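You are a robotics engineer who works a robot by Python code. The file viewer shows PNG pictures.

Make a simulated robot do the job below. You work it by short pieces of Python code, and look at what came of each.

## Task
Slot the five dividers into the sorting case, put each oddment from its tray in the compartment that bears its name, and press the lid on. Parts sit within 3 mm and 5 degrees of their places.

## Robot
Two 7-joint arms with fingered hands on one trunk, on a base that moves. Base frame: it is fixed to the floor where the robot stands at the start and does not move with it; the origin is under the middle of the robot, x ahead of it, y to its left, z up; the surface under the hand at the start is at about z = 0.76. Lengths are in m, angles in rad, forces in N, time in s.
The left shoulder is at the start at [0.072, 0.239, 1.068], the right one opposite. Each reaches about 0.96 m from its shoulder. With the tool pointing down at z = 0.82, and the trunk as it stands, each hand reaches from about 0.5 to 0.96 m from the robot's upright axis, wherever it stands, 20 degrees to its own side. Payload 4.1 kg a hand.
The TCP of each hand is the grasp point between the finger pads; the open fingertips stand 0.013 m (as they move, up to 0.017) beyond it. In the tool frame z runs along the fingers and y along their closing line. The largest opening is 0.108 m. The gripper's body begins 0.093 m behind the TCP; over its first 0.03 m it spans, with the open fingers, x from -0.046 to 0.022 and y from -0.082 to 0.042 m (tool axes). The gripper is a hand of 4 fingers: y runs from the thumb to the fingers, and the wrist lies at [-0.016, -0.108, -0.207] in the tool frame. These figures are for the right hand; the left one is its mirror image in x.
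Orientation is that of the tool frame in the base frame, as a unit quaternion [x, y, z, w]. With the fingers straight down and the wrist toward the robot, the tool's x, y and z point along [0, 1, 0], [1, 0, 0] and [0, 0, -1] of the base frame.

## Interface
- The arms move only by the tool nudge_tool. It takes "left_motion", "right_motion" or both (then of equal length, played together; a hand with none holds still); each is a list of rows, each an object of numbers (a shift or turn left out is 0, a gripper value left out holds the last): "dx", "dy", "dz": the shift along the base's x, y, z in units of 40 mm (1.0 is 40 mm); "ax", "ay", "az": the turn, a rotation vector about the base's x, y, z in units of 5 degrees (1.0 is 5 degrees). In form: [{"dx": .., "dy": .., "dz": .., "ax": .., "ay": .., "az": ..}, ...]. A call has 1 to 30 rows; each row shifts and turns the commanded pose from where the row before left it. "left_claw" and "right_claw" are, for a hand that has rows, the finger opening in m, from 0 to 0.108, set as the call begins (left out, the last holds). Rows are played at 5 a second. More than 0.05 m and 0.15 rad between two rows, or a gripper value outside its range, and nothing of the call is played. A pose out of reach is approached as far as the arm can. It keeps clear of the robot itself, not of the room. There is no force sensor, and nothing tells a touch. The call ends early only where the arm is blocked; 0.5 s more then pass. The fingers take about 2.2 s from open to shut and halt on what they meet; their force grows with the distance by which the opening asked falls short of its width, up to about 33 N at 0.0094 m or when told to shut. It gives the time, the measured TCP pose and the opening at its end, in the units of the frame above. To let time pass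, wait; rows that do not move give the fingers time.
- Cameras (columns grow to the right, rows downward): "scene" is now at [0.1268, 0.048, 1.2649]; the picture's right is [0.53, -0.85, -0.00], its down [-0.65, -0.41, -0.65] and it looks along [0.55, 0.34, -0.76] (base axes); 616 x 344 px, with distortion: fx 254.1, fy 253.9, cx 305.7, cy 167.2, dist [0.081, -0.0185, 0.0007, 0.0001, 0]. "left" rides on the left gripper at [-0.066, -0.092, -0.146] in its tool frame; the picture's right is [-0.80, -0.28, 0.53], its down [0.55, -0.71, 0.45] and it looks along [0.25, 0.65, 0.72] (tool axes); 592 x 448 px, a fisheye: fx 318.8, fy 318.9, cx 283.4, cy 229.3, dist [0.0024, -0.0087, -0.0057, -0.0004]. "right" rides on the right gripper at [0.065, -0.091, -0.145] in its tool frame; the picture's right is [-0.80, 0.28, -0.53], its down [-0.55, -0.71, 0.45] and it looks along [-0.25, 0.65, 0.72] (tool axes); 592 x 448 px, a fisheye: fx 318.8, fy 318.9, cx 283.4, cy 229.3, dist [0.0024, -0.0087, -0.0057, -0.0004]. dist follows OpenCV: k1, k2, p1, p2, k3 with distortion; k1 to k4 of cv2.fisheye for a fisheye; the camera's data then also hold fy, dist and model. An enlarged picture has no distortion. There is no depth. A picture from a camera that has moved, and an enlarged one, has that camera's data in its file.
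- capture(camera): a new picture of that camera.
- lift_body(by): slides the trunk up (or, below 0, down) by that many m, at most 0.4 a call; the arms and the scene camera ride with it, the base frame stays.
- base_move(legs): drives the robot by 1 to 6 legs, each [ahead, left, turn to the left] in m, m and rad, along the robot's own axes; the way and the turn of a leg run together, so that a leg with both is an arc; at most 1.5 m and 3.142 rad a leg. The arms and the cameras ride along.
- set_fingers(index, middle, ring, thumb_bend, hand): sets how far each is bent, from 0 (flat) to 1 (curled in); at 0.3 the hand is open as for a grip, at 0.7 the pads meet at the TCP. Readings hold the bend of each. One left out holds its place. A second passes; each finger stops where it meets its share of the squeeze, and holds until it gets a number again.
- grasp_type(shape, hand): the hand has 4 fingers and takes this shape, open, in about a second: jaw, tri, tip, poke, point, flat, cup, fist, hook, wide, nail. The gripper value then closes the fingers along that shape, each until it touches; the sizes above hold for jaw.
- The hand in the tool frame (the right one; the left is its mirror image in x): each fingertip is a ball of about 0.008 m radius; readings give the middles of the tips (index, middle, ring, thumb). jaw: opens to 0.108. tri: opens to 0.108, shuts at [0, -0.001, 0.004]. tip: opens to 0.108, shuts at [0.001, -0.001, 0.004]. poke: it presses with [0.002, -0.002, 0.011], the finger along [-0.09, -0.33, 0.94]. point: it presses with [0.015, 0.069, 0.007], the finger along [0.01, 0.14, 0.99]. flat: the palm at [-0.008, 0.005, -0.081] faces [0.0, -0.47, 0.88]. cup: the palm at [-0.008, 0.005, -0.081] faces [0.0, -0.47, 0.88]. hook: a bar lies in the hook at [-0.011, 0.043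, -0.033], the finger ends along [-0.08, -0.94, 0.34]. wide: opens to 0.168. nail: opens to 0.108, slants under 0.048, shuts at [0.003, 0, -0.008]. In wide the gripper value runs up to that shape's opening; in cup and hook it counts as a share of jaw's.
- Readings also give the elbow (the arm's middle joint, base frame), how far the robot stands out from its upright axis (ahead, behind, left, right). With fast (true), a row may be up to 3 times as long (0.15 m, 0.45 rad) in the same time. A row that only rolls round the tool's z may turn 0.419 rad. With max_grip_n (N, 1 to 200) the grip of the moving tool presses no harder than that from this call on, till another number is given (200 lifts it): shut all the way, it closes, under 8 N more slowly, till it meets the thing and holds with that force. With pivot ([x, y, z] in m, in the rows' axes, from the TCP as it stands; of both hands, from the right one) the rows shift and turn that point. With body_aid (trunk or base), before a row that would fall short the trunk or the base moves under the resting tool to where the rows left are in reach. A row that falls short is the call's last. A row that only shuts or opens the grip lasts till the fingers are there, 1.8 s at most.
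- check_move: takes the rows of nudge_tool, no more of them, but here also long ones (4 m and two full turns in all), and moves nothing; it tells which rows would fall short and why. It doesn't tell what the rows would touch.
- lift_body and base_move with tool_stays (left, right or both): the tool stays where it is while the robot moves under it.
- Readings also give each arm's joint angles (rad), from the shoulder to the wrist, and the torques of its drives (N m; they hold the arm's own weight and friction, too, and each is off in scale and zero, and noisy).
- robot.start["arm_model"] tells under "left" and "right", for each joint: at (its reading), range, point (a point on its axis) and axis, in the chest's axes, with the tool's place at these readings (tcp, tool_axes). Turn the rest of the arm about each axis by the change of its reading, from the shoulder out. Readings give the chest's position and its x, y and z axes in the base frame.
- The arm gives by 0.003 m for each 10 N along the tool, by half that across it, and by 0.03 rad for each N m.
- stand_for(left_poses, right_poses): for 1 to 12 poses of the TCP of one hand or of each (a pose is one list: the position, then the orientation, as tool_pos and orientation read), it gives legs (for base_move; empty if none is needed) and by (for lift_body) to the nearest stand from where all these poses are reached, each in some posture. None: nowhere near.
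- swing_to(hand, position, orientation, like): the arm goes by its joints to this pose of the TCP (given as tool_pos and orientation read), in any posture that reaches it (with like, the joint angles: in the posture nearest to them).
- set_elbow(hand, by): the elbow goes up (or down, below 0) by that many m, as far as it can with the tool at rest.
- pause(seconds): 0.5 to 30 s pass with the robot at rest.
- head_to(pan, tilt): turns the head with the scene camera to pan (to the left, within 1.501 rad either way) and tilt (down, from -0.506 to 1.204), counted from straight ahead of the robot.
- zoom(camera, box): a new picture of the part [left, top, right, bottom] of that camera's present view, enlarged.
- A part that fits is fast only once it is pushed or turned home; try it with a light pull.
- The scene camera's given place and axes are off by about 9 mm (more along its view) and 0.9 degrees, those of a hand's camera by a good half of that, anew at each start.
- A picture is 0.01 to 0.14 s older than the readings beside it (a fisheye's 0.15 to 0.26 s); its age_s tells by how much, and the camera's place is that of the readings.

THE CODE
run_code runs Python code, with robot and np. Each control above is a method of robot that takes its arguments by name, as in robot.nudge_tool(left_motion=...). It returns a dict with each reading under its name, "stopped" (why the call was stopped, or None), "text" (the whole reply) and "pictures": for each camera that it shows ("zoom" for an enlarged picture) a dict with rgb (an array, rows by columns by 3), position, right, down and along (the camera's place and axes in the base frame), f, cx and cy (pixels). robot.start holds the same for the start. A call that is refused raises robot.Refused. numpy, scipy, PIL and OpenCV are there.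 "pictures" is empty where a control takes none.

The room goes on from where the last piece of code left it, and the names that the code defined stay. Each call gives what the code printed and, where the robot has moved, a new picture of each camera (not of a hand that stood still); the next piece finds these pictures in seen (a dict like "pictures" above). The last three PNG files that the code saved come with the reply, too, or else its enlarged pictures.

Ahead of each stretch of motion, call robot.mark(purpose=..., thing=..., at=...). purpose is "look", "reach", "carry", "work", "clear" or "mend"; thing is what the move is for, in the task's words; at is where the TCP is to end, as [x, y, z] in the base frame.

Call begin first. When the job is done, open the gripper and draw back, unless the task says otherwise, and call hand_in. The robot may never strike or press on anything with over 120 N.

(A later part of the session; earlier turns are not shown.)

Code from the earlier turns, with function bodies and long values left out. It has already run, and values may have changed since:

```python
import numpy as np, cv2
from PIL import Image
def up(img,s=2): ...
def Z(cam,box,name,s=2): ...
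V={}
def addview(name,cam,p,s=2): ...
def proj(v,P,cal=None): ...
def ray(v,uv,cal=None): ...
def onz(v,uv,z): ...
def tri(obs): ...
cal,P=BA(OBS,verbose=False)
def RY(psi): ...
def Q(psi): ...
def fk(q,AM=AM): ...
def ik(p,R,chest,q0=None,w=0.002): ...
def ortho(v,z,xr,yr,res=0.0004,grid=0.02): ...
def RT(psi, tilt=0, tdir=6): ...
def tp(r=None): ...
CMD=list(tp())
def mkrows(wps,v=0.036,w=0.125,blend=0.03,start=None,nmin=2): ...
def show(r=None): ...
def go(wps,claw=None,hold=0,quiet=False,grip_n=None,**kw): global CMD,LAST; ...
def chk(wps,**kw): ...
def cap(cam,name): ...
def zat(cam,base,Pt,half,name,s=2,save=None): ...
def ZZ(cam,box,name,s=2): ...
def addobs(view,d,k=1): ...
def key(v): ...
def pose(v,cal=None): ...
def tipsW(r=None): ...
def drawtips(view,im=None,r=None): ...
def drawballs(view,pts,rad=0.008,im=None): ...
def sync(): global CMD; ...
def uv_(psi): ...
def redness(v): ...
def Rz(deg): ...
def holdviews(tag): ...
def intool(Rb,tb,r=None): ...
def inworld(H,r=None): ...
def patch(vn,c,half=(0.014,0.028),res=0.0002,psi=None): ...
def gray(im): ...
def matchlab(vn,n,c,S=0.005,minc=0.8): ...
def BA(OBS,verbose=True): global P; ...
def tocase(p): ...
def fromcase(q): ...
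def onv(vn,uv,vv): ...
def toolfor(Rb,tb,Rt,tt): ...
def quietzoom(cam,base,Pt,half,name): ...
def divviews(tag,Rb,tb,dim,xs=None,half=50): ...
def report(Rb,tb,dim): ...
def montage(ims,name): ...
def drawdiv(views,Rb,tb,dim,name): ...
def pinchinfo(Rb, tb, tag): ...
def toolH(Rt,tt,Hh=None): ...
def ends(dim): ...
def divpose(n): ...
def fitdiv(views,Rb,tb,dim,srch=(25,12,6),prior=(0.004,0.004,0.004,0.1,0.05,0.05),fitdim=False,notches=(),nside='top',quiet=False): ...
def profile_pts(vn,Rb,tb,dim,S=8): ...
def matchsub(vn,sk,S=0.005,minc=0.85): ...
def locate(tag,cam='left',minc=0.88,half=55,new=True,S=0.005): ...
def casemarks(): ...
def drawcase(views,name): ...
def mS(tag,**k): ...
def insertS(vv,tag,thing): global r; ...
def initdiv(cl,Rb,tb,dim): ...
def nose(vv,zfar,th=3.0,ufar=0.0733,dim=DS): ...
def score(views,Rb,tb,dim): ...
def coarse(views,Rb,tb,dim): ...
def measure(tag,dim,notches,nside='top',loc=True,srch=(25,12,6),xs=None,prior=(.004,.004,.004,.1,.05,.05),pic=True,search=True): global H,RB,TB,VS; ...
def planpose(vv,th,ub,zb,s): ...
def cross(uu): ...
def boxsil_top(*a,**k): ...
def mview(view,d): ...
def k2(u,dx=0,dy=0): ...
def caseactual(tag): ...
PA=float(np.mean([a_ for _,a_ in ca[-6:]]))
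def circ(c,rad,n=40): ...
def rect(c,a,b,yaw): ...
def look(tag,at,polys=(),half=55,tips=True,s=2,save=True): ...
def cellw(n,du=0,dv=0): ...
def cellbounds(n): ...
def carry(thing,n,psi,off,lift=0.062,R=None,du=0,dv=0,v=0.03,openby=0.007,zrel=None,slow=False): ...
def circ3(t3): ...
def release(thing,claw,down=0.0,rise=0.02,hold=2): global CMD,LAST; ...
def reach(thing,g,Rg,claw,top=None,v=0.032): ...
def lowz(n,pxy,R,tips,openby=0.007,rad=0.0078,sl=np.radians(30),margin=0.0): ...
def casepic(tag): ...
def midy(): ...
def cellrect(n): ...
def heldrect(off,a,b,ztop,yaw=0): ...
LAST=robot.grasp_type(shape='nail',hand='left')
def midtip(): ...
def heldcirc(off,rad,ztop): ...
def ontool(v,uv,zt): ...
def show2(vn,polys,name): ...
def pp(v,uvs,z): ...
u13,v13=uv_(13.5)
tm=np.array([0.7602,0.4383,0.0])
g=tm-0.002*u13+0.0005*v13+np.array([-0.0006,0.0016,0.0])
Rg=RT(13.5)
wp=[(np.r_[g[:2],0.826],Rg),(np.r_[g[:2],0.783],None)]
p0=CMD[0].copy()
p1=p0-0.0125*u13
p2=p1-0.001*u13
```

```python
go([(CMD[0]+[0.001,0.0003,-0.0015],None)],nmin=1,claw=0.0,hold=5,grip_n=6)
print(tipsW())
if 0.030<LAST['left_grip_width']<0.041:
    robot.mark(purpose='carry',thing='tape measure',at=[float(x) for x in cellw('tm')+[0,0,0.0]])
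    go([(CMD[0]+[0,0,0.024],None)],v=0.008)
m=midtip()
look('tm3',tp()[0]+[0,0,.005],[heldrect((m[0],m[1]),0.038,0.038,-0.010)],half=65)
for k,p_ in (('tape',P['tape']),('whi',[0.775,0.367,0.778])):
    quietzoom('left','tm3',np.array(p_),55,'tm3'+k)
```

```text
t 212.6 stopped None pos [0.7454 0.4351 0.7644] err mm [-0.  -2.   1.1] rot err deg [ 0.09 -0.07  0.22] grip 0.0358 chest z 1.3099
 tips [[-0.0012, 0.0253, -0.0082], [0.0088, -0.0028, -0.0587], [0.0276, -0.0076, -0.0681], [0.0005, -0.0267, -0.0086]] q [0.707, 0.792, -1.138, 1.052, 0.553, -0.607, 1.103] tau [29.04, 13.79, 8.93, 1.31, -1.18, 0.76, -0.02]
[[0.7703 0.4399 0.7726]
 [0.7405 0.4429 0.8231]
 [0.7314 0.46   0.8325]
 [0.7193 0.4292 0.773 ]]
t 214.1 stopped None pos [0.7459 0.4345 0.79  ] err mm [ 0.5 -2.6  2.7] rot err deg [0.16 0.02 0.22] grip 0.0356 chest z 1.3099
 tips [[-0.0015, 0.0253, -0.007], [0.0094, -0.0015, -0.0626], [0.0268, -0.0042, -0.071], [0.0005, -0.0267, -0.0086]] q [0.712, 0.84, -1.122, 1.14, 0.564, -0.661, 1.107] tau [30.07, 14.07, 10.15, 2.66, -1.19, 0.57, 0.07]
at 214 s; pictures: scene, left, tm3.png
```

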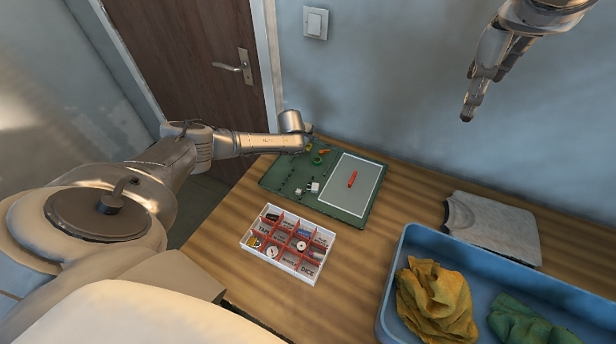

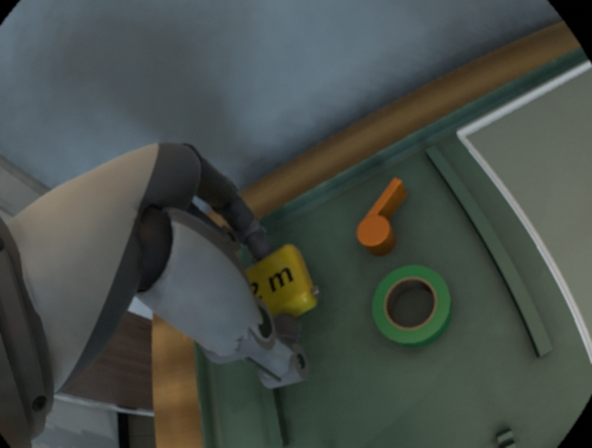

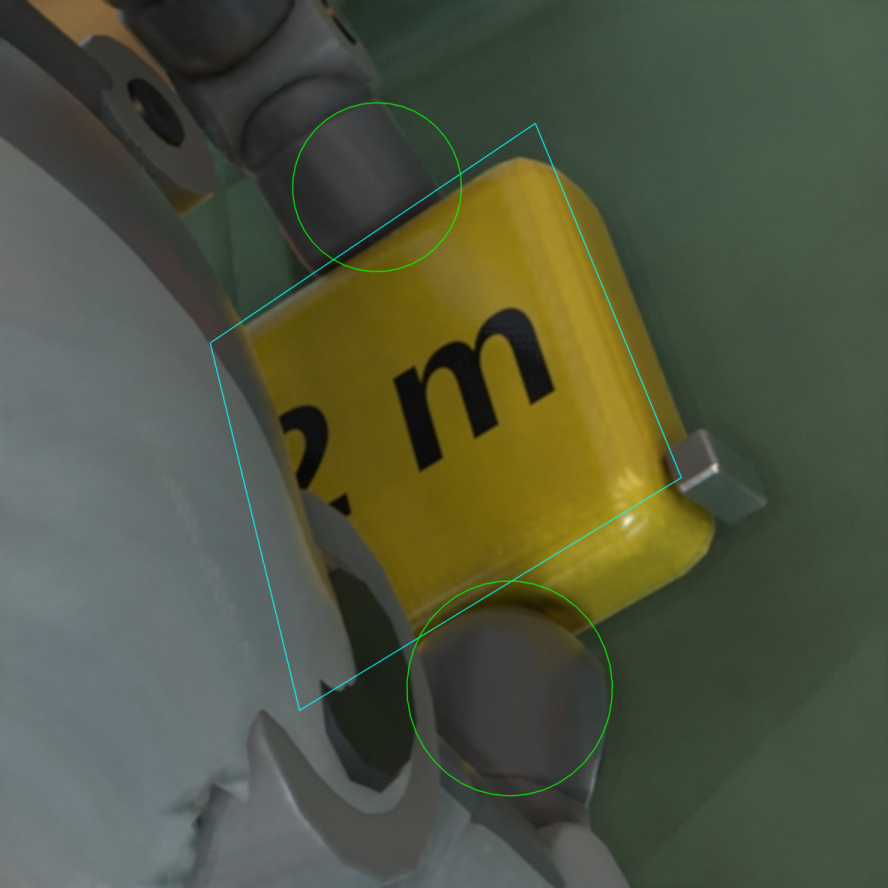

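```python
r=carry('tape measure','tm',PA+2,(-0.003,-0.0024),lift=0.04,zrel=0.8000,du=0.0,dv=0.0012,v=0.03)
look('tm4',cellw('tm'),[cellrect('tm'),heldrect((-0.001,-0.0024),0.038,0.038,-0.010,2)],half=70)
print('centre',tp()[0]+tp()[1]@np.array([-0.003,-0.0024,0]),cellw('tm'))
```

```text
to [0.3803 0.303  0.8   ] 18 every row is in reach
t 218.1 stopped None pos [0.3787 0.2995 0.8021] err mm [-1.6 -3.5  2.1] rot err deg [0.   0.   0.24] grip 0.0356 chest z 1.3083
 tips [[-0.001, 0.0256, -0.0082], [0.0094, -0.0015, -0.0626], [0.0268, -0.0042, -0.071], [0.0005, -0.0267, -0.0086]] q [0.038, 1.121, -1.14, 2.236, -0.25, -1.14, 1.623] tau [7.16, 13.67, 6.85, 6.71, -1.72, 0.21, 0.05]
centre [0.3767 0.2962 0.8021] [0.3784 0.2986 0.8009]
at 218 s; pictures: scene, left, tm4.png
```

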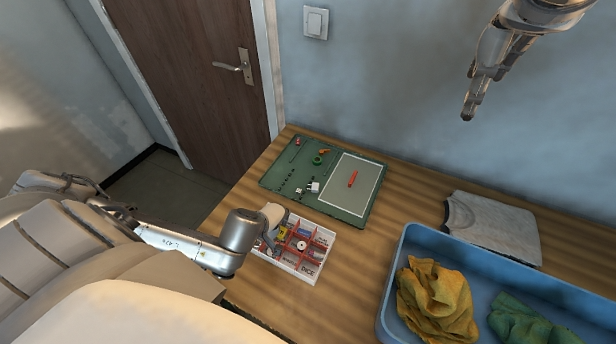

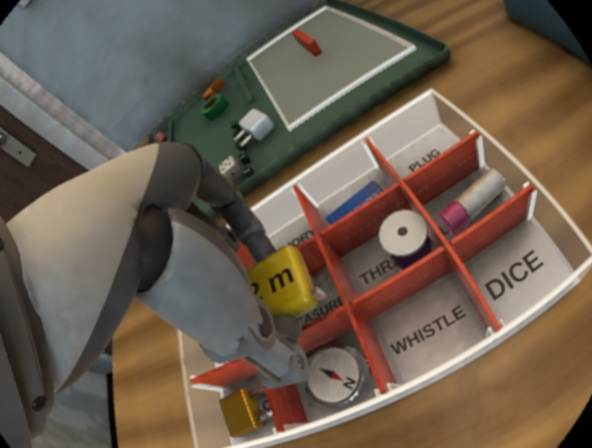

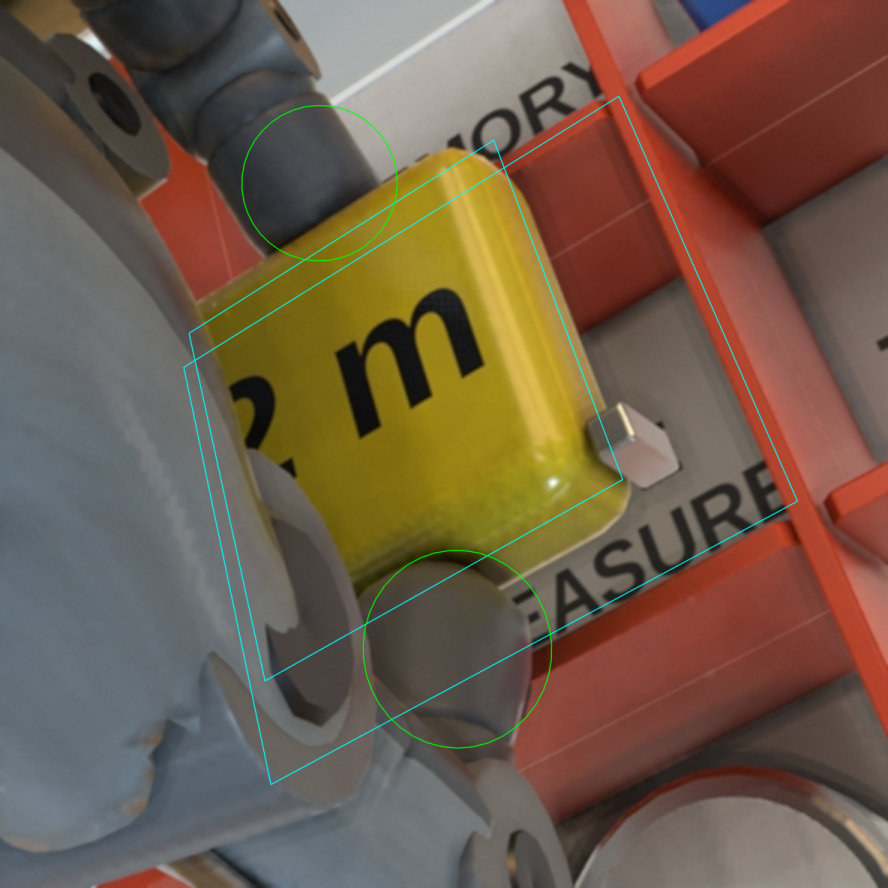

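```python
go([(CMD[0]+[0.0014,0.0016,-0.0026],None)],nmin=1)
release('tape measure',0.046,down=0.0,rise=0.02)
look('tm5',cellw('tm')-np.array([0,0,.02]),half=70,tips=False)
show()
print('bar end',pp('li1',[(262*2,403*2)],0.771) if V['li1']['s']==2 else pp('li1',[(262,403)],0.771))
for psi in (-30,-15,-5,0,10,30):
    print(psi,end=' '); rows,_=mkrows([(np.array([0.768,0.4935,0.825]),RT(psi)),(np.array([0.768,0.4935,0.771]),None)],v=0.04); print(robot.check_move(left_motion=rows)['text'].split('\n')[0])
```

```text
t 219.3 stopped None pos [0.38   0.3032 0.7998] err mm [-1.7 -1.4  2.4] rot err deg [ 0.01 -0.16  0.08] grip 0.0362 chest z 1.3084
 tips [[-0.0007, 0.0236, -0.008], [0.0094, -0.0015, -0.0626], [0.0268, -0.0042, -0.071], [0.0005, -0.0267, -0.0086]] q [0.038, 1.119, -1.136, 2.225, -0.25, -1.129, 1.625] tau [5.87, 13.28, 4.86, 5.4, -1.06, 0.15, 0.06]
released, opening 0.047
t 221.6 stopped None pos [0.3807 0.304  0.8191] err mm [-1.  -0.6  1.7] rot err deg [-0.01  0.16  0.08] grip 0.047 chest z 1.3081
 tips [[-0.0007, 0.0291, -0.0082], [0.0085, -0.004, -0.0511], [0.0268, -0.0084, -0.0597], [0.0027, -0.032, -0.0088]] q [0.058, 1.157, -1.138, 2.286, -0.22, -1.162, 1.625] tau [8.39, 13.03, 6.38, 6.71, -1.5, 0.23, -0.02]
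bar end [[0.6576, 0.4527]]
-30 left hand would fall short: row 13, 14, 15 (row 13: joint 3 at its end (1 is at the shoulder); short by 0.009 m and 0.017 rad; the last pose is in reach with the trunk moved by -0.1 m; with body_aid the robot looks for a place from which the rows are in reach)
-15 left hand would fall short: row 15 (row 15: the arm is stretched; short by 0.011 m and 0.0 rad; the last pose is in reach with the trunk moved by -0.15 m; with body_aid the robot looks for a place from which the rows are in reach)
-5 every row is in reach
0 every row is in reach
10 every row is in reach
30 every row is in reach
at 222 s; pictures: scene, left, tm5.png
```

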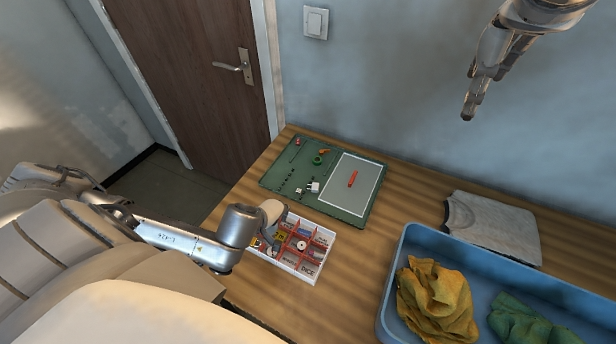

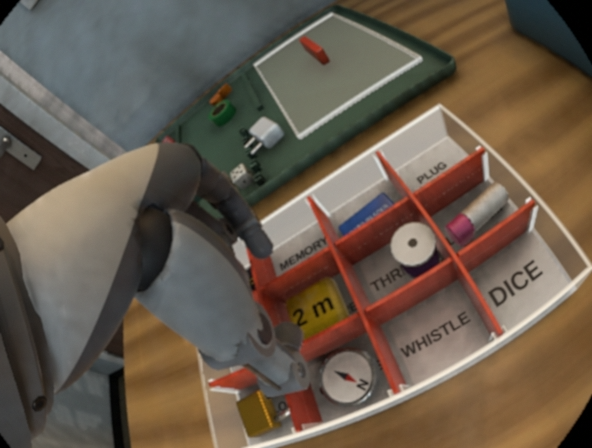

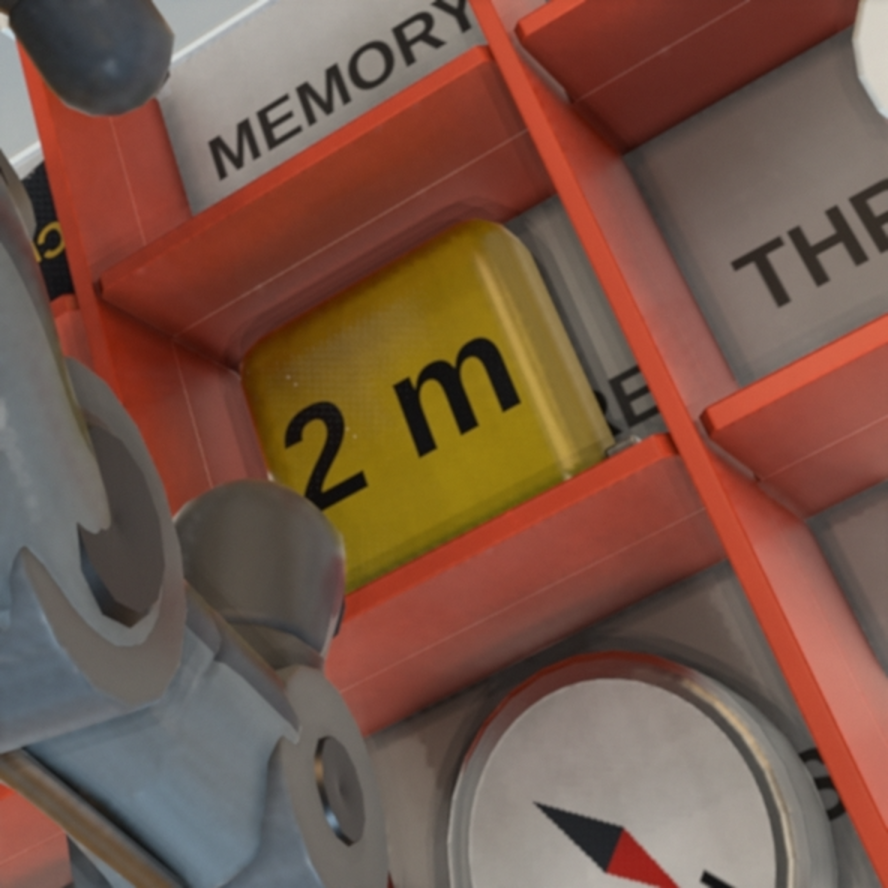

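```python
mem=np.array([0.7684,0.4935,0.774])
Rg=RT(5)
g=mem+np.array([0.0,0.0016,0])+Rg@np.array([0.002,0,0])
wp=[(np.r_[g[:2],0.824],Rg),(np.r_[g[:2],0.792],None)]
robot.mark(purpose='reach',thing='memory stick',at=[float(g[0]),float(g[1]),0.7735])
go(wp,v=0.036,blend=0.016,claw=0.03,grip_n=12)
look('me1',[0.768,0.4935,0.778],[rect([0.7684,0.4935,0.7735],0.034,0.016,30)],half=60)
print(tipsW())
```

```text
t 225.7 stopped None pos [0.7684 0.4955 0.7922] err mm [ 0.2 -1.6  0.2] rot err deg [-0.08  0.08  0.27] grip 0.0308 chest z 1.3094
 tips [[-0.0013, 0.0231, -0.0072], [0.0099, -0.0037, -0.0511], [0.0268, -0.0084, -0.0597], [-0.0004, -0.0226, -0.0093]] q [0.864, 0.85, -1.347, 0.887, 1.079, -0.396, 0.644] tau [30.02, 14.54, 8.12, -0.63, -0.98, 1.04, -0.01]
[[0.7915 0.4963 0.7994]
 [0.7639 0.5051 0.8433]
 [0.7577 0.5215 0.8519]
 [0.7459 0.493  0.8015]]
at 226 s; pictures: scene, left, me1.png
```

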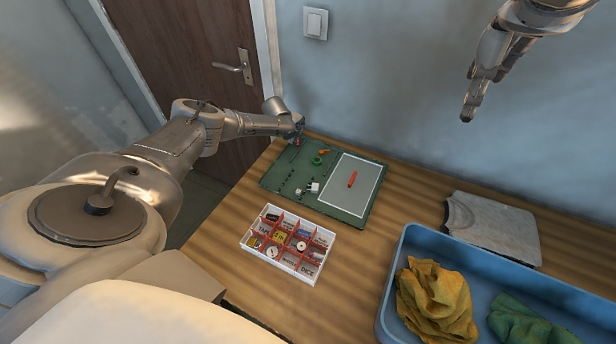

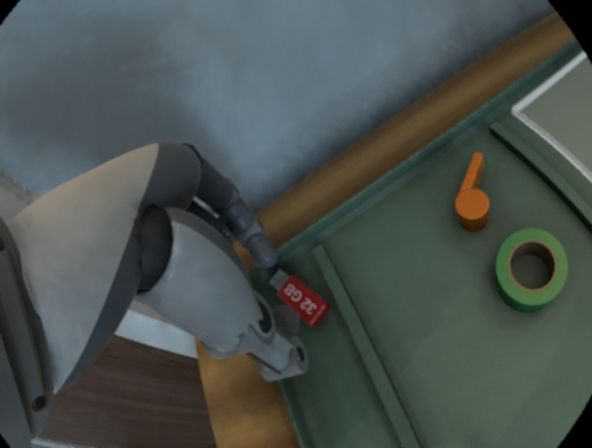

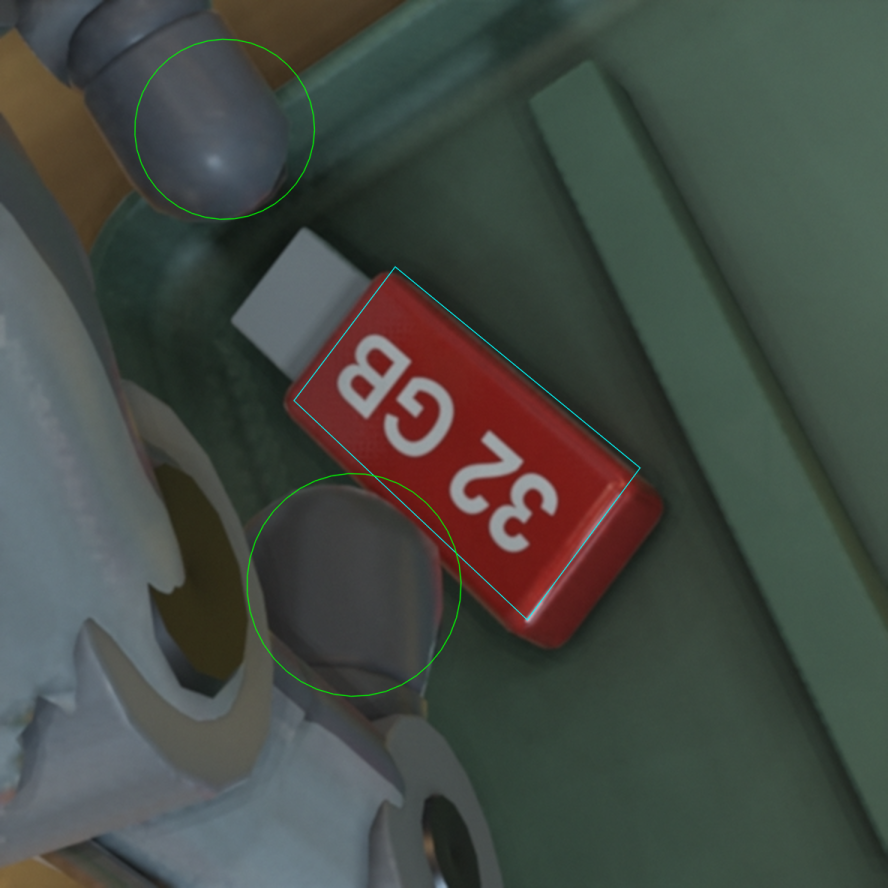

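```python
p=CMD[0].copy(); p[2]=0.7715
go([(p,None)],v=0.006,claw=0.003,grip_n=12)
look('me2',[0.768,0.4935,0.778],[rect([0.7684,0.4935,0.7735],0.034,0.016,30)],half=60)
print(tipsW())
```

```text
t 227.3 stopped None pos [0.7686 0.4949 0.7728] err mm [ 0.4 -2.2  1.3] rot err deg [-0.15 -0.17  0.11] grip 0.0033 chest z 1.3094
 tips [[-0.0028, 0.0091, -0.0082], [0.0084, -0.0038, -0.0506], [0.0268, -0.0084, -0.0597], [-0.0018, -0.0101, -0.0091]] q [0.862, 0.792, -1.354, 0.787, 1.155, -0.36, 0.557] tau [28.55, 13.57, 6.08, -1.04, -0.88, 0.43, -0.03]
[[0.7779 0.4929 0.781 ]
 [0.7639 0.5031 0.8234]
 [0.7577 0.521  0.8324]
 [0.7587 0.4922 0.7819]]
at 227 s; pictures: scene, left, me2.png
```

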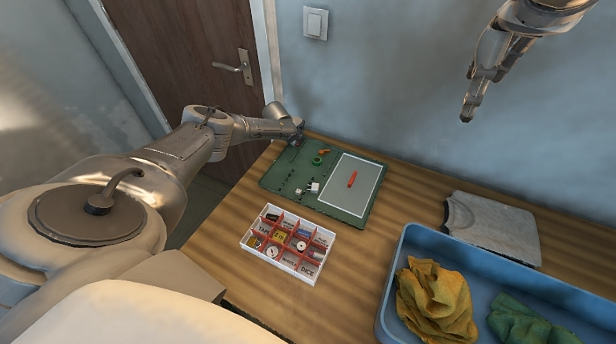

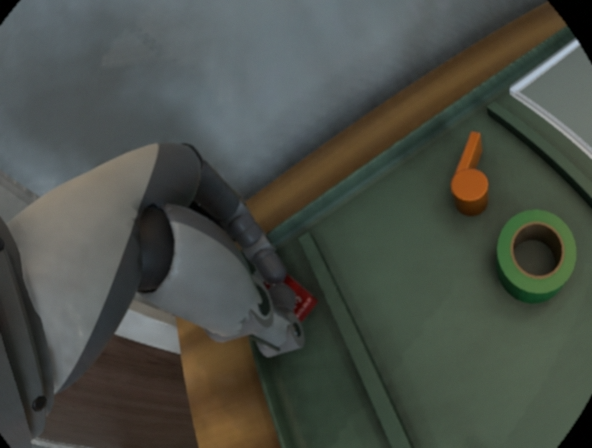

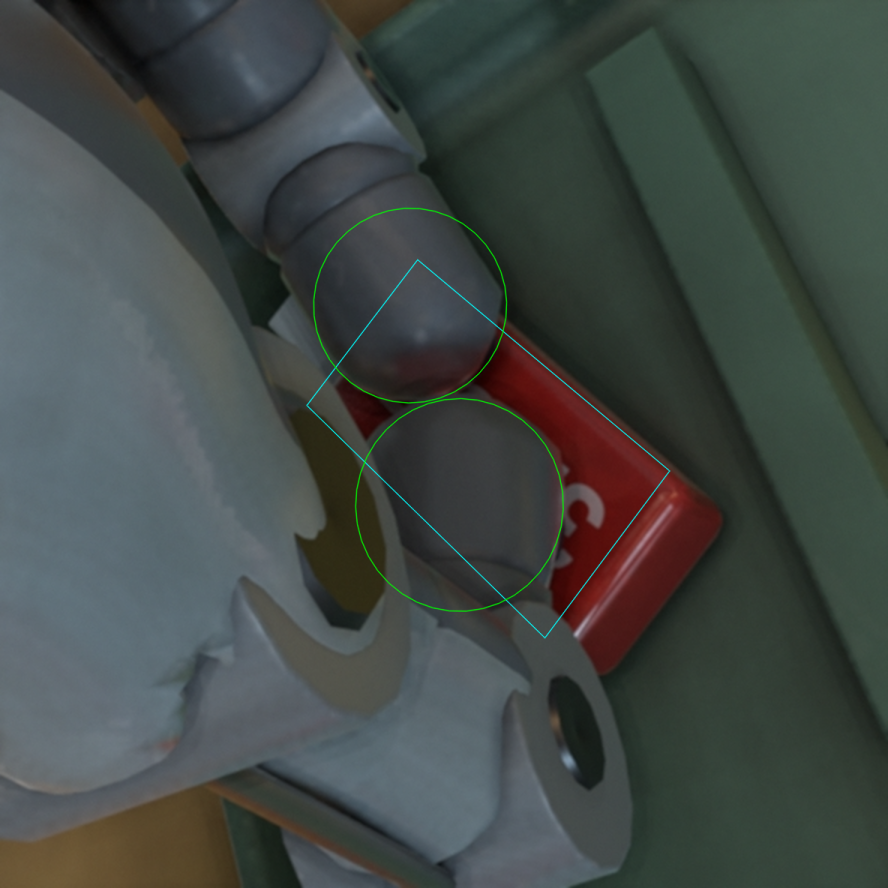

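```python
u6,v6=uv_(6)
robot.mark(purpose='work',thing='memory stick',at=[0.625,0.478,0.772])
p0=CMD[0]+[0,0,-0.001]; p1=p0-0.05*u6+0.001*v6
go([(p0,None),(p1,None)],v=0.012,blend=0.002)
look('me3',tp()[0]+[0,0,0.004],[heldrect((-0.002,0),0.016,0.034,0.0,25)],half=60)
print(tipsW())
```

```text
t 229.1 stopped None pos [0.7169 0.4925 0.7745] err mm [-1.5 -0.4  4. ] rot err deg [-0.07 -0.25  0.11] grip 0.0025 chest z 1.308
 tips [[-0.0029, 0.0094, -0.0068], [0.0084, -0.0038, -0.0506], [0.0268, -0.0084, -0.0597], [-0.0017, -0.0108, -0.0101]] q [0.716, 0.951, -1.262, 1.112, 0.747, -0.415, 0.92] tau [22.89, 14.16, 6.57, 0.53, -0.59, 0.32, 0.05]
[[0.7265 0.4905 0.7813]
 [0.7121 0.5006 0.8251]
 [0.7059 0.5185 0.8341]
 [0.7063 0.4899 0.7846]]
at 229 s; pictures: scene, left, me3.png
```

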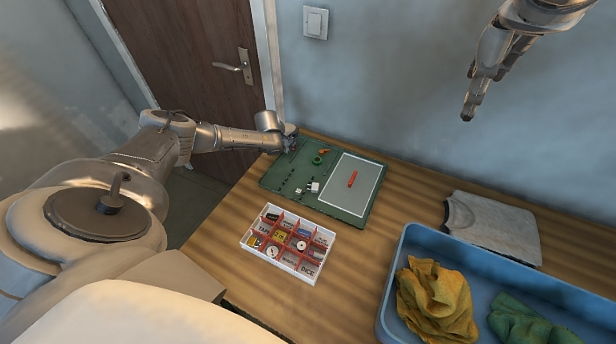

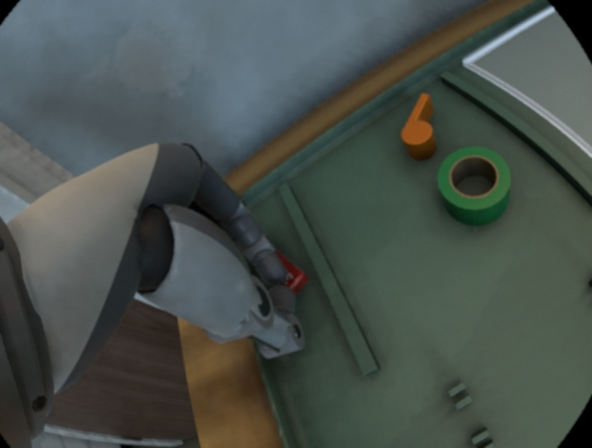

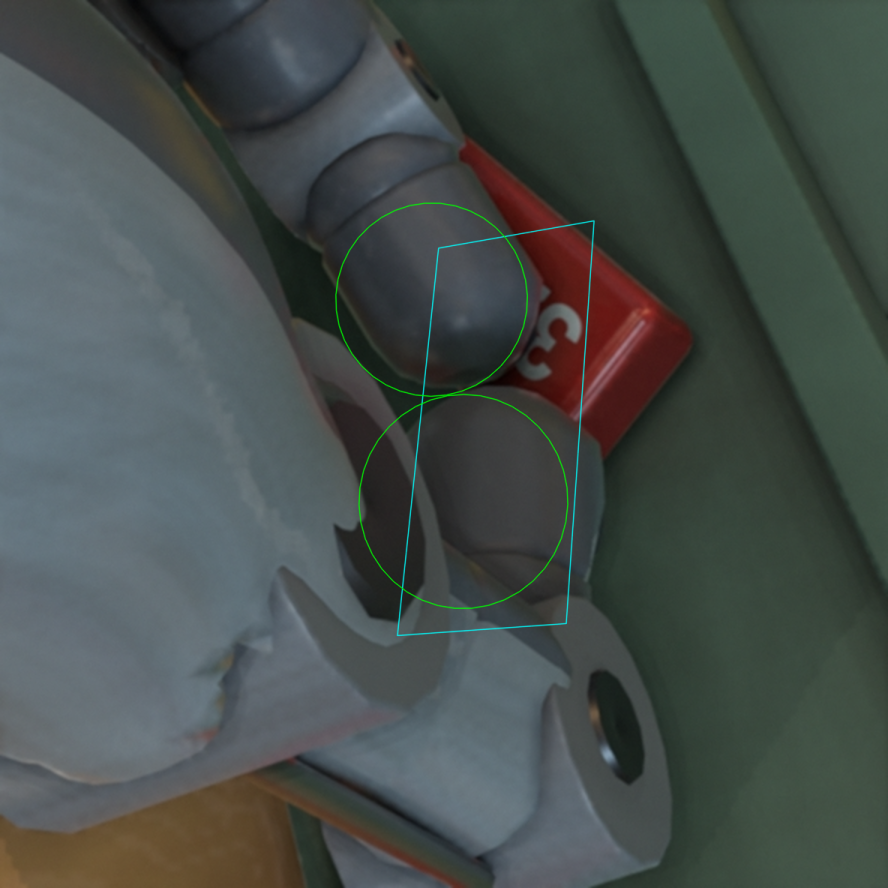

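```python
f=4/3
a=np.array(pp('me3z',[np.array(uv)*f for uv in [(655,303),(468,140),(575,415)]],0.7735)); print(a)
d=a[1]-a[0]; yaw=np.degrees(np.arctan2(d[1],d[0])); d2=a[2]-a[0]; print(yaw,np.degrees(np.arctan2(d2[1],d2[0]))-90)
print(pp('me3z',[np.array(uv)*f for uv in [(693,342),(603,458)]],0.7660))
# same corners in me1 as a check
print(pp('me1z',[np.array(uv)*f for uv in [(628,478),(385,270),(525,620)]],0.7735))
print('bar end',pp('me3',[(2*363,2*373),(2*377,2*368)] if V['me3']['s']==2 else [(363,373),(377,368)],0.771))
```

```text
[[0.7209 0.4744]
 [0.7456 0.4874]
 [0.715  0.484 ]]
27.758540601059995 31.574190750285425
[[0.7205, 0.475], [0.7145, 0.4859]]
[[0.7573, 0.4794], [0.7873, 0.4962], [0.7497, 0.4921]]
bar end [[0.6557, 0.4605], [0.6553, 0.4532]]
at 229 s; pictures: none, as the robot has not moved
```

```python
robot.mark(purpose='work',thing='memory stick',at=[0.620,0.474,0.772])
q0=CMD[0].copy()
qa=q0+[0.003,0.0003,0.0045]; qb=q0+[0.0185,0.0025,0.0045]; qc=q0+[0.0185,0.0025,-0.0018]
go([(qa,None),(qb,None),(qc,None)],v=0.008,blend=0.002)
qd=qc-0.074*u6; qe=np.array([0.620,0.4755,qc[2]])
wp=[(qd,RT(5)),(qe,RT(50))]
chk(wp,v=0.012,blend=0.01)
go(wp,v=0.012,blend=0.01)
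look('me4',tp()[0]+[0,0,0.004],[heldrect((-0.002,0),0.016,0.034,0.0,-24)],half=60)
print(tipsW())
```

```text
t 230.7 stopped None pos [0.7352 0.4932 0.7724] err mm [-1.7 -2.2  3.7] rot err deg [-0.24 -0.09  0.11] grip 0.005 chest z 1.3082
 tips [[-0.0031, 0.0081, -0.0081], [0.0084, -0.0038, -0.0506], [0.0268, -0.0084, -0.0597], [-0.002, -0.0096, -0.0091]] q [0.771, 0.904, -1.307, 1.009, 0.869, -0.386, 0.826] tau [24.09, 13.28, 6.76, 0.05, -0.54, 0.25, -0.09]
15 every row is in reach
left fingertips at the last pose, as now bent (base frame): [[0.627, 0.479, 0.778], [0.609, 0.476, 0.821], [0.593, 0.485, 0.83], [0.614, 0.465, 0.779]]
t 234.6 stopped None pos [0.6189 0.4745 0.7691] err mm [-1.1 -1.   0.4] rot err deg [0.08 0.22 0.01] grip 0.0026 chest z 1.3081
 tips [[-0.0036, 0.0101, -0.0064], [0.0084, -0.0038, -0.0506], [0.0268, -0.0084, -0.0597], [-0.0018, -0.0105, -0.0079]] q [0.421, 0.897, -0.92, 1.485, 0.264, -1.19, 1.744] tau [21.96, 14.13, 9.06, 3.42, -1.52, 0.07, 0.12]
[[0.6282 0.4799 0.7755]
 [0.6102 0.4769 0.8197]
 [0.5932 0.4852 0.8289]
 [0.6136 0.4653 0.777 ]]
at 235 s; pictures: scene, left, me4.png
```

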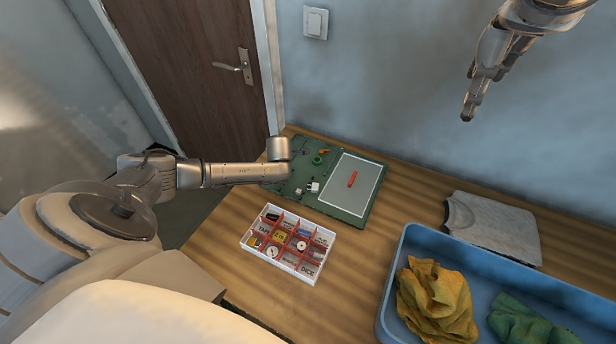

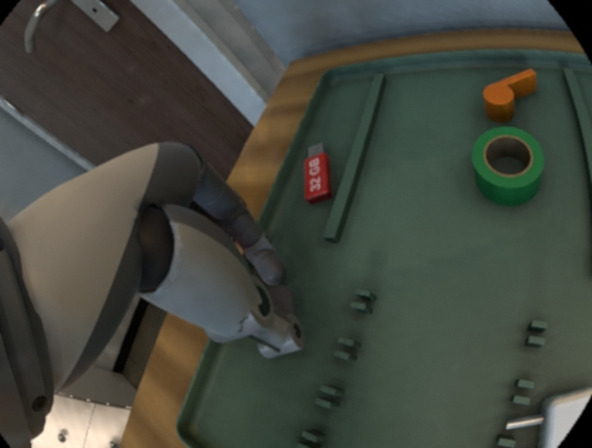

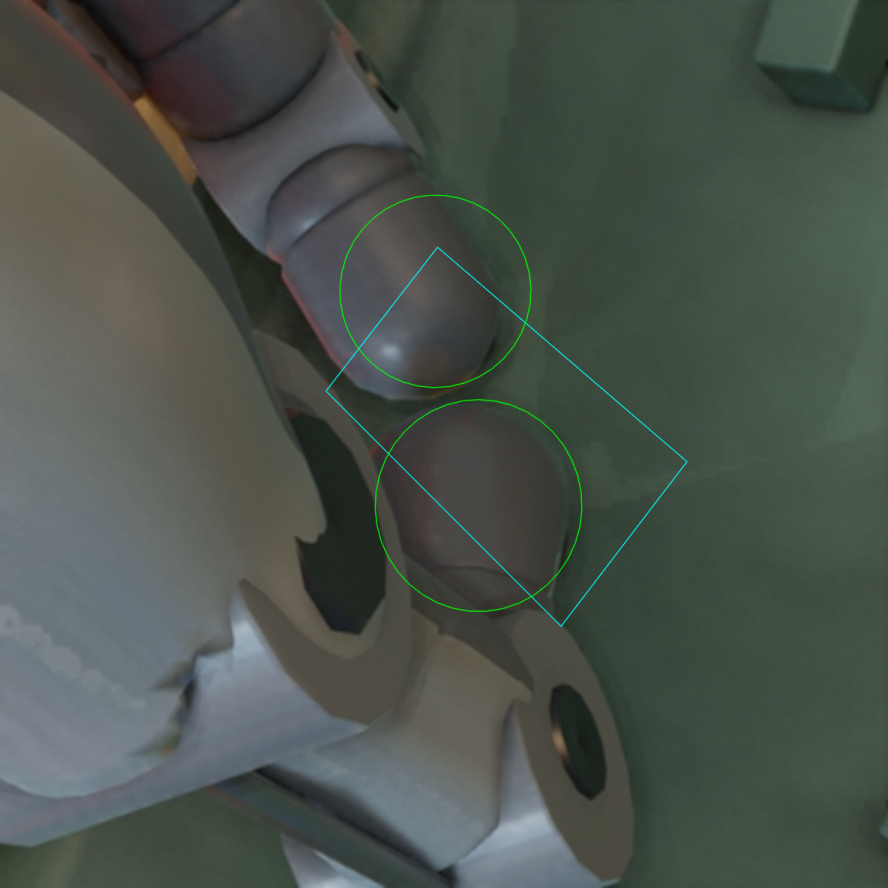

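```python
pm=onz('me4',(317*2,178*2) if V['me4']['s']==2 else (317,178),0.773); print(pm)
quietzoom('left','me4',pm,45,'me4m')
Image.fromarray(up(V['me4m']['rgb'])).save('a.png')
quietzoom('left','me4',np.array([0.74,0.368,0.78]),55,'me4t')
show2('me4t',[circ(P['tape'],0.0195),circ([0.765,0.3763,0.7815],0.0095)],'b.png')
```

```text
[0.6937 0.4852 0.773 ]
at 235 s; pictures: a.png, b.png
```

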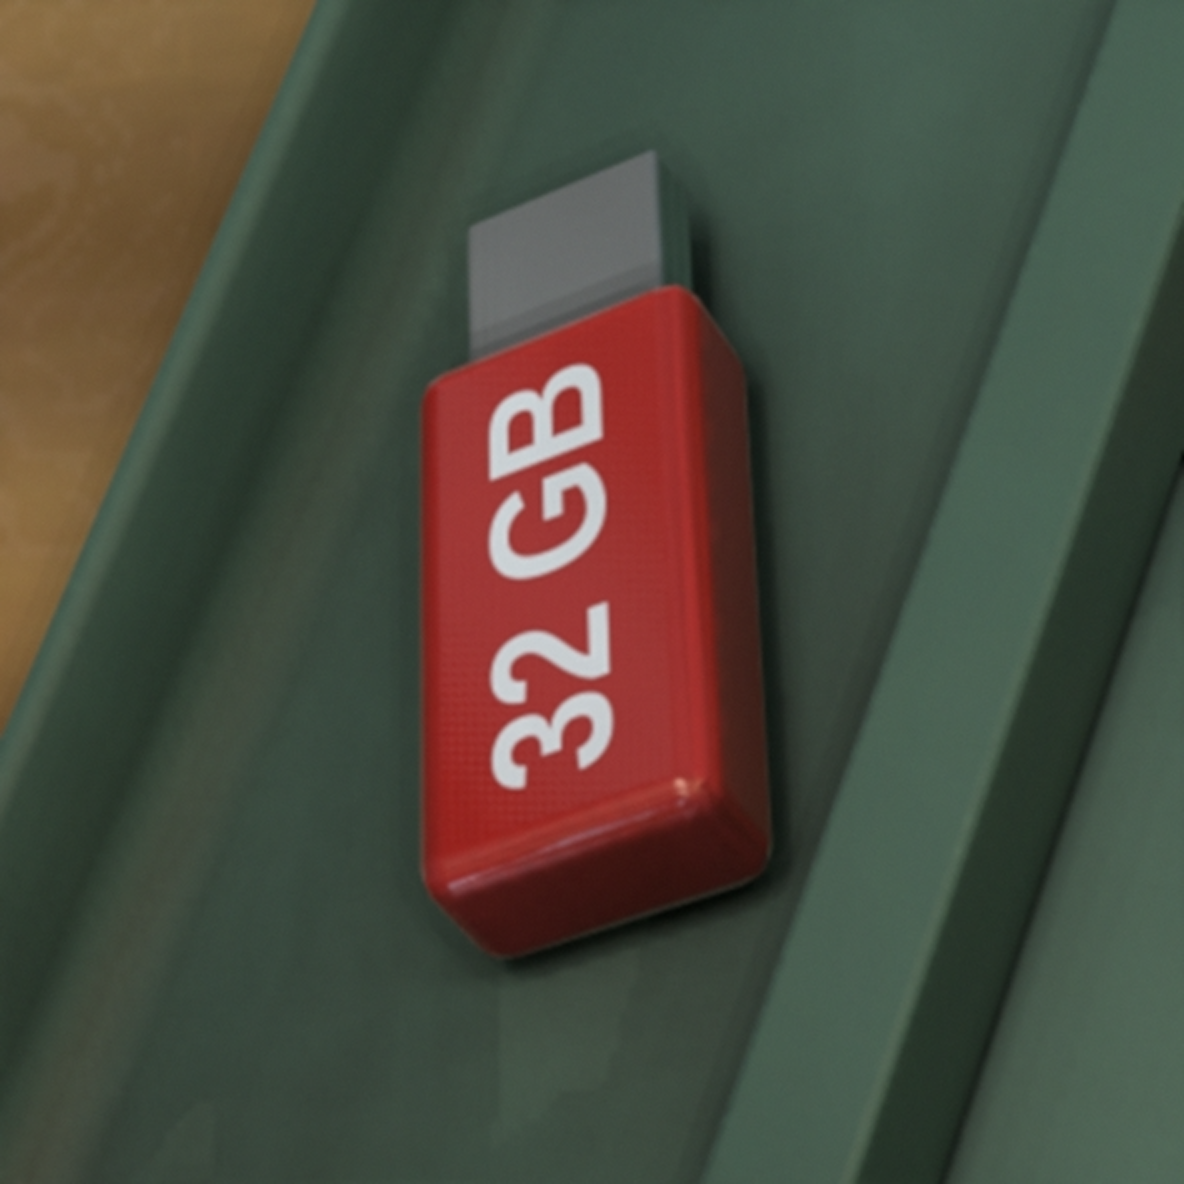

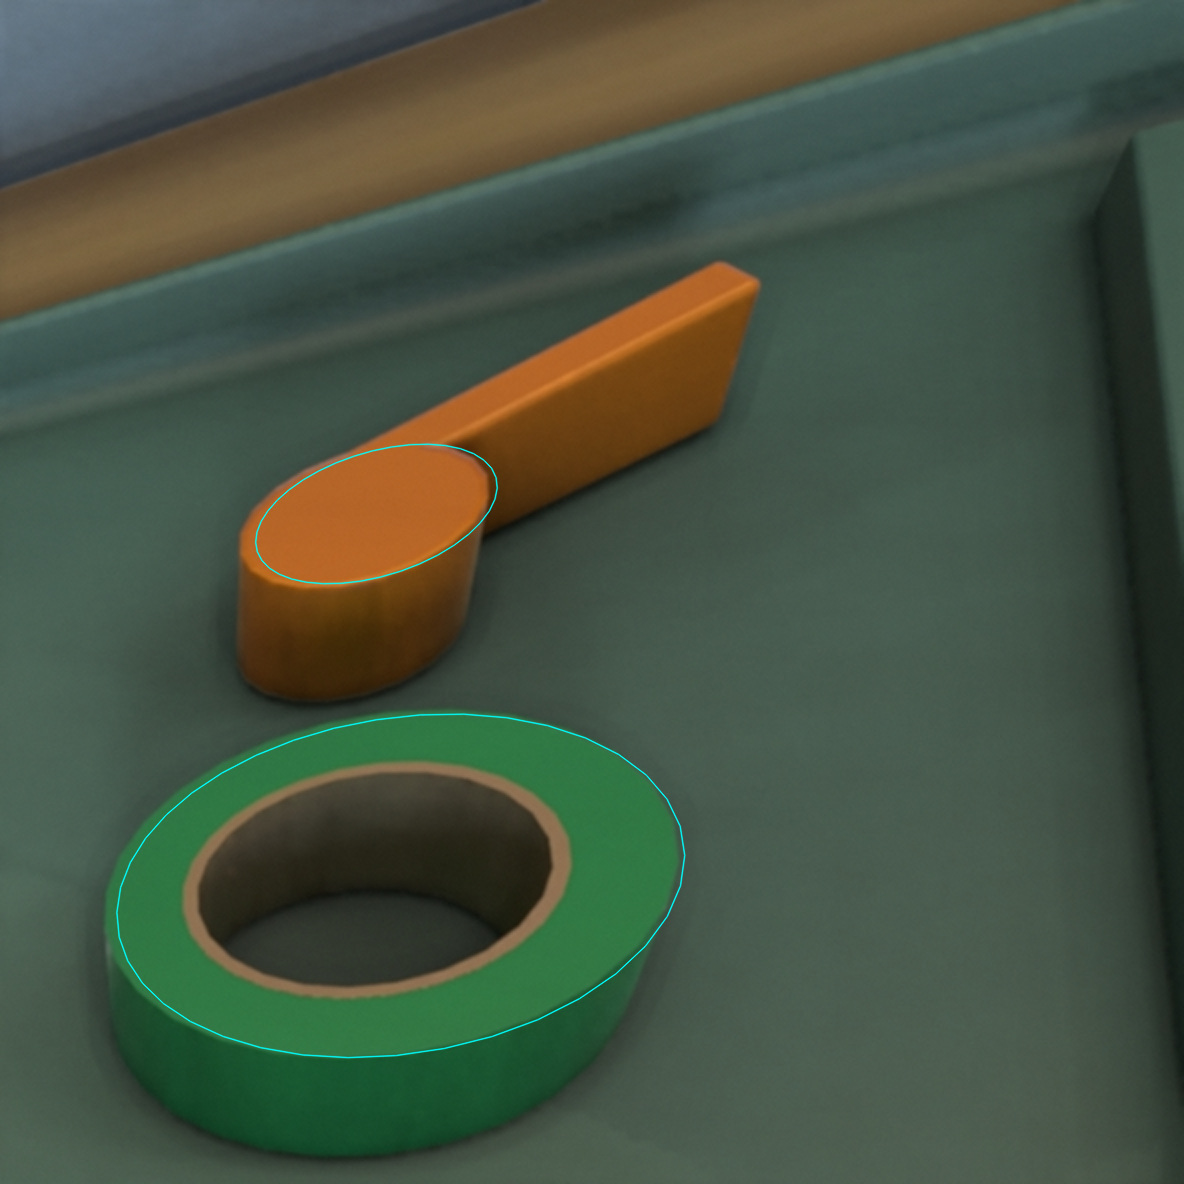

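```python
for z in (0.773,0.774,0.775):
    a=np.array(pp('me4m',[(425,890),(718,795),(690,280),(425,382)],z)); d=(a[2]-a[1]+a[3]-a[0])/2
    print(z,a.tolist(),a.mean(0).round(4),np.linalg.norm(d).round(4),np.linalg.norm(a[0]-a[1]).round(4),np.degrees(np.arctan2(d[1],d[0])).round(1))
print('bottom',pp('me4m',[(503,968),(778,868),(745,365)],0.7648))
for z in (0.771,0.772): print('plug',z,pp('me4m',[(469,227),(655,149)],z))
print('plug low',pp('me4m',[(690,205)],0.767))
print('bar left top',pp('me4m',[(703,1184),(1117,0)],0.771),'right top',pp('me4m',[(857,1184),(1184,210)],0.771),'right foot',pp('me4m',[(945,1184),(1184,460)],0.7648))
print('wall junction',pp('me4m',[(70,1184),(540,0)],0.7648))
for z in (0.775,0.777): print('rim outer',z,pp('me4m',[(0,735),(318,0)],z))
print(pose(V['me4m'])[1])
```

```text
0.773 [[0.6769, 0.4862], [0.6844, 0.4716], [0.715, 0.4881], [0.7078, 0.5026]] [0.696  0.4871] 0.0349 0.0164 28.1
0.774 [[0.6764, 0.4853], [0.6839, 0.4709], [0.7143, 0.4872], [0.7071, 0.5016]] [0.6954 0.4862] 0.0346 0.0162 28.1
0.775 [[0.6759, 0.4845], [0.6834, 0.4701], [0.7135, 0.4863], [0.7064, 0.5006]] [0.6948 0.4854] 0.0343 0.0162 28.1
bottom [[0.6771, 0.4862], [0.6851, 0.4726], [0.7156, 0.489]]
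plug 0.771 [[0.7199, 0.507], [0.7254, 0.4966]]
plug 0.772 [[0.7191, 0.506], [0.7246, 0.4957]]
plug low [[0.7247, 0.496]]
bar left top [[0.6649, 0.4642], [0.7349, 0.4715]] right top [[0.6665, 0.4563], [0.7215, 0.4621]] right foot [[0.6699, 0.456], [0.7109, 0.4602]]
wall junction [[0.6598, 0.5076], [0.7418, 0.5167]]
rim outer 0.775 [[0.6814, 0.5183], [0.7333, 0.5233]]
rim outer 0.777 [[0.6804, 0.5161], [0.7316, 0.521]]
[0.6073 0.3591 0.917 ]
at 235 s; pictures: none, as the robot has not moved
```

```python
mc=np.array([0.7015,0.4901,0])
robot.mark(purpose='mend',thing='memory stick',at=[0.7015,0.4901,0.765])
Rg=RT(18)
go([(CMD[0]+[0.004,0.001,0.022],None),(np.array([0.7010,0.4918,0.788]),Rg)],v=0.02,blend=0.01,claw=0.054,grip_n=12,hold=1)
look('me5',[0.7015,0.4901,0.778],[rect([0.6961,0.4873,0.7732],0.0348,0.0163,28.1),rect([0.7169,0.4984,0.7715],0.012,0.012,28.1)],half=75)
print(tipsW())
```

```text
t 236.6 stopped None pos [0.7002 0.4898 0.7903] err mm [-0.8 -2.   2.3] rot err deg [-0.03  0.16  0.23] grip 0.0535 chest z 1.3072
 tips [[0.0, 0.034, -0.005], [0.0103, -0.0043, -0.0514], [0.0268, -0.0084, -0.0597], [0.0017, -0.0351, -0.0061]] q [0.599, 0.953, -1.045, 1.257, 0.525, -0.682, 1.166] tau [25.44, 16.31, 10.42, 1.93, -1.16, 0.53, 0.03]
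[[0.7325 0.5004 0.7952]
 [0.693  0.4983 0.8417]
 [0.684  0.5127 0.85  ]
 [0.6663 0.4804 0.7965]]
at 237 s; pictures: scene, left, me5.png
```

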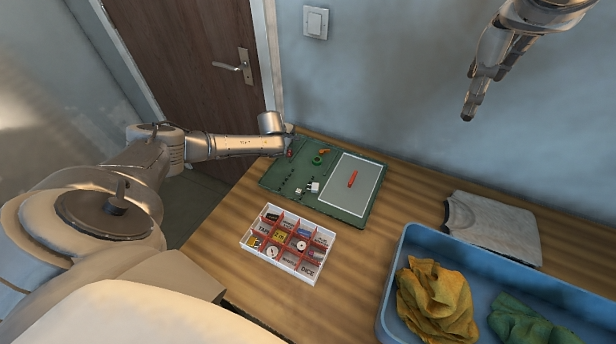

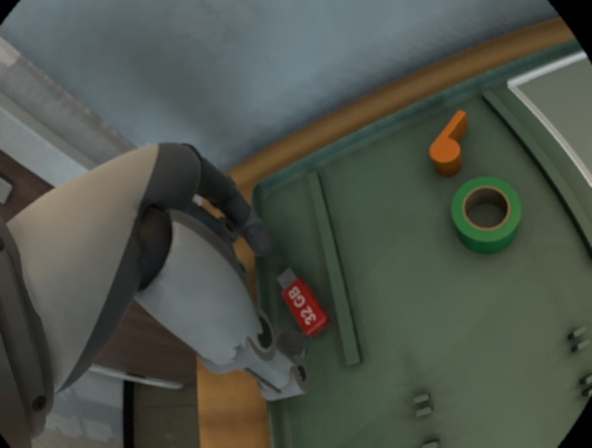

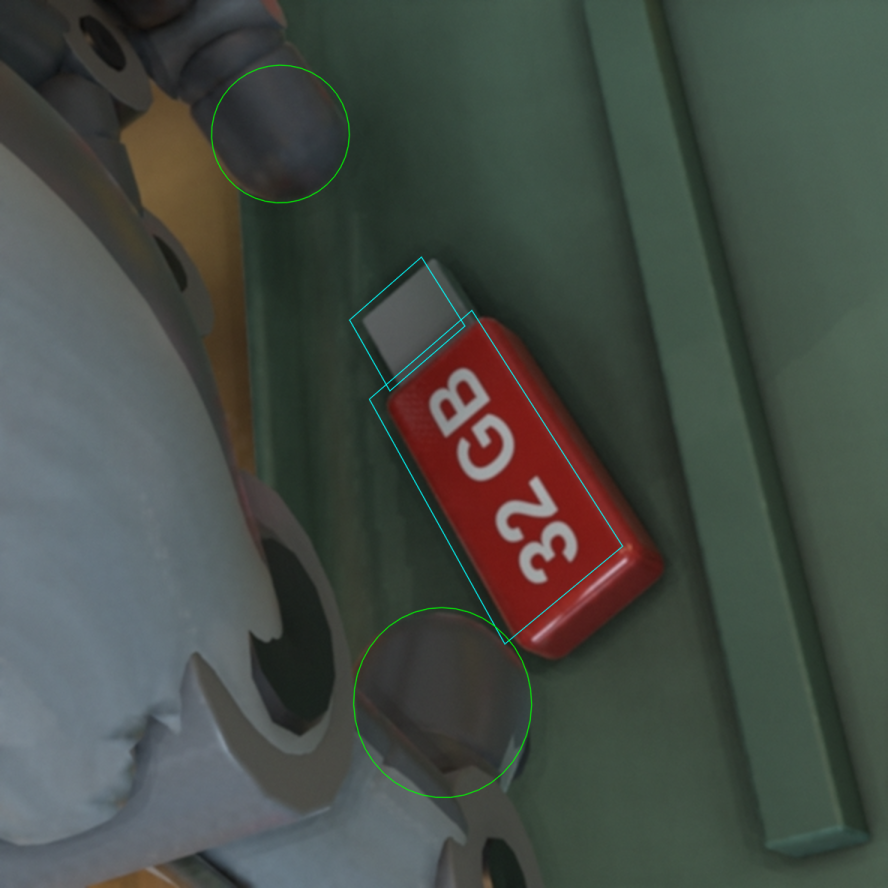

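```python
p=CMD[0]+[0.0016,-0.0016,0]
go([(np.r_[p[:2],0.776],RT(20)),(np.r_[p[:2],0.7652],None)],v=0.008,blend=0.003)
look('me6',[0.7015,0.4901,0.775],[rect([0.6958,0.486,0.7732],0.0348,0.0163,28.1),rect([0.7166,0.4971,0.7715],0.012,0.012,28.1)],half=75)
print(tipsW())
```

```text
t 238.0 stopped None pos [0.702  0.4885 0.7677] err mm [-0.6 -1.7  2.5] rot err deg [-0.1  -0.35  0.27] grip 0.0533 chest z 1.3082
 tips [[0.0, 0.034, -0.005], [0.0103, -0.0043, -0.0514], [0.0268, -0.0084, -0.0597], [0.0017, -0.0351, -0.0061]] q [0.583, 0.894, -1.031, 1.183, 0.469, -0.668, 1.204] tau [22.85, 14.24, 8.25, 1.47, -1.0, 0.36, -0.02]
[[0.7339 0.5003 0.7729]
 [0.6941 0.4968 0.819 ]
 [0.6845 0.5108 0.8273]
 [0.6684 0.4779 0.7736]]
at 238 s; pictures: scene, left, me6.png
```

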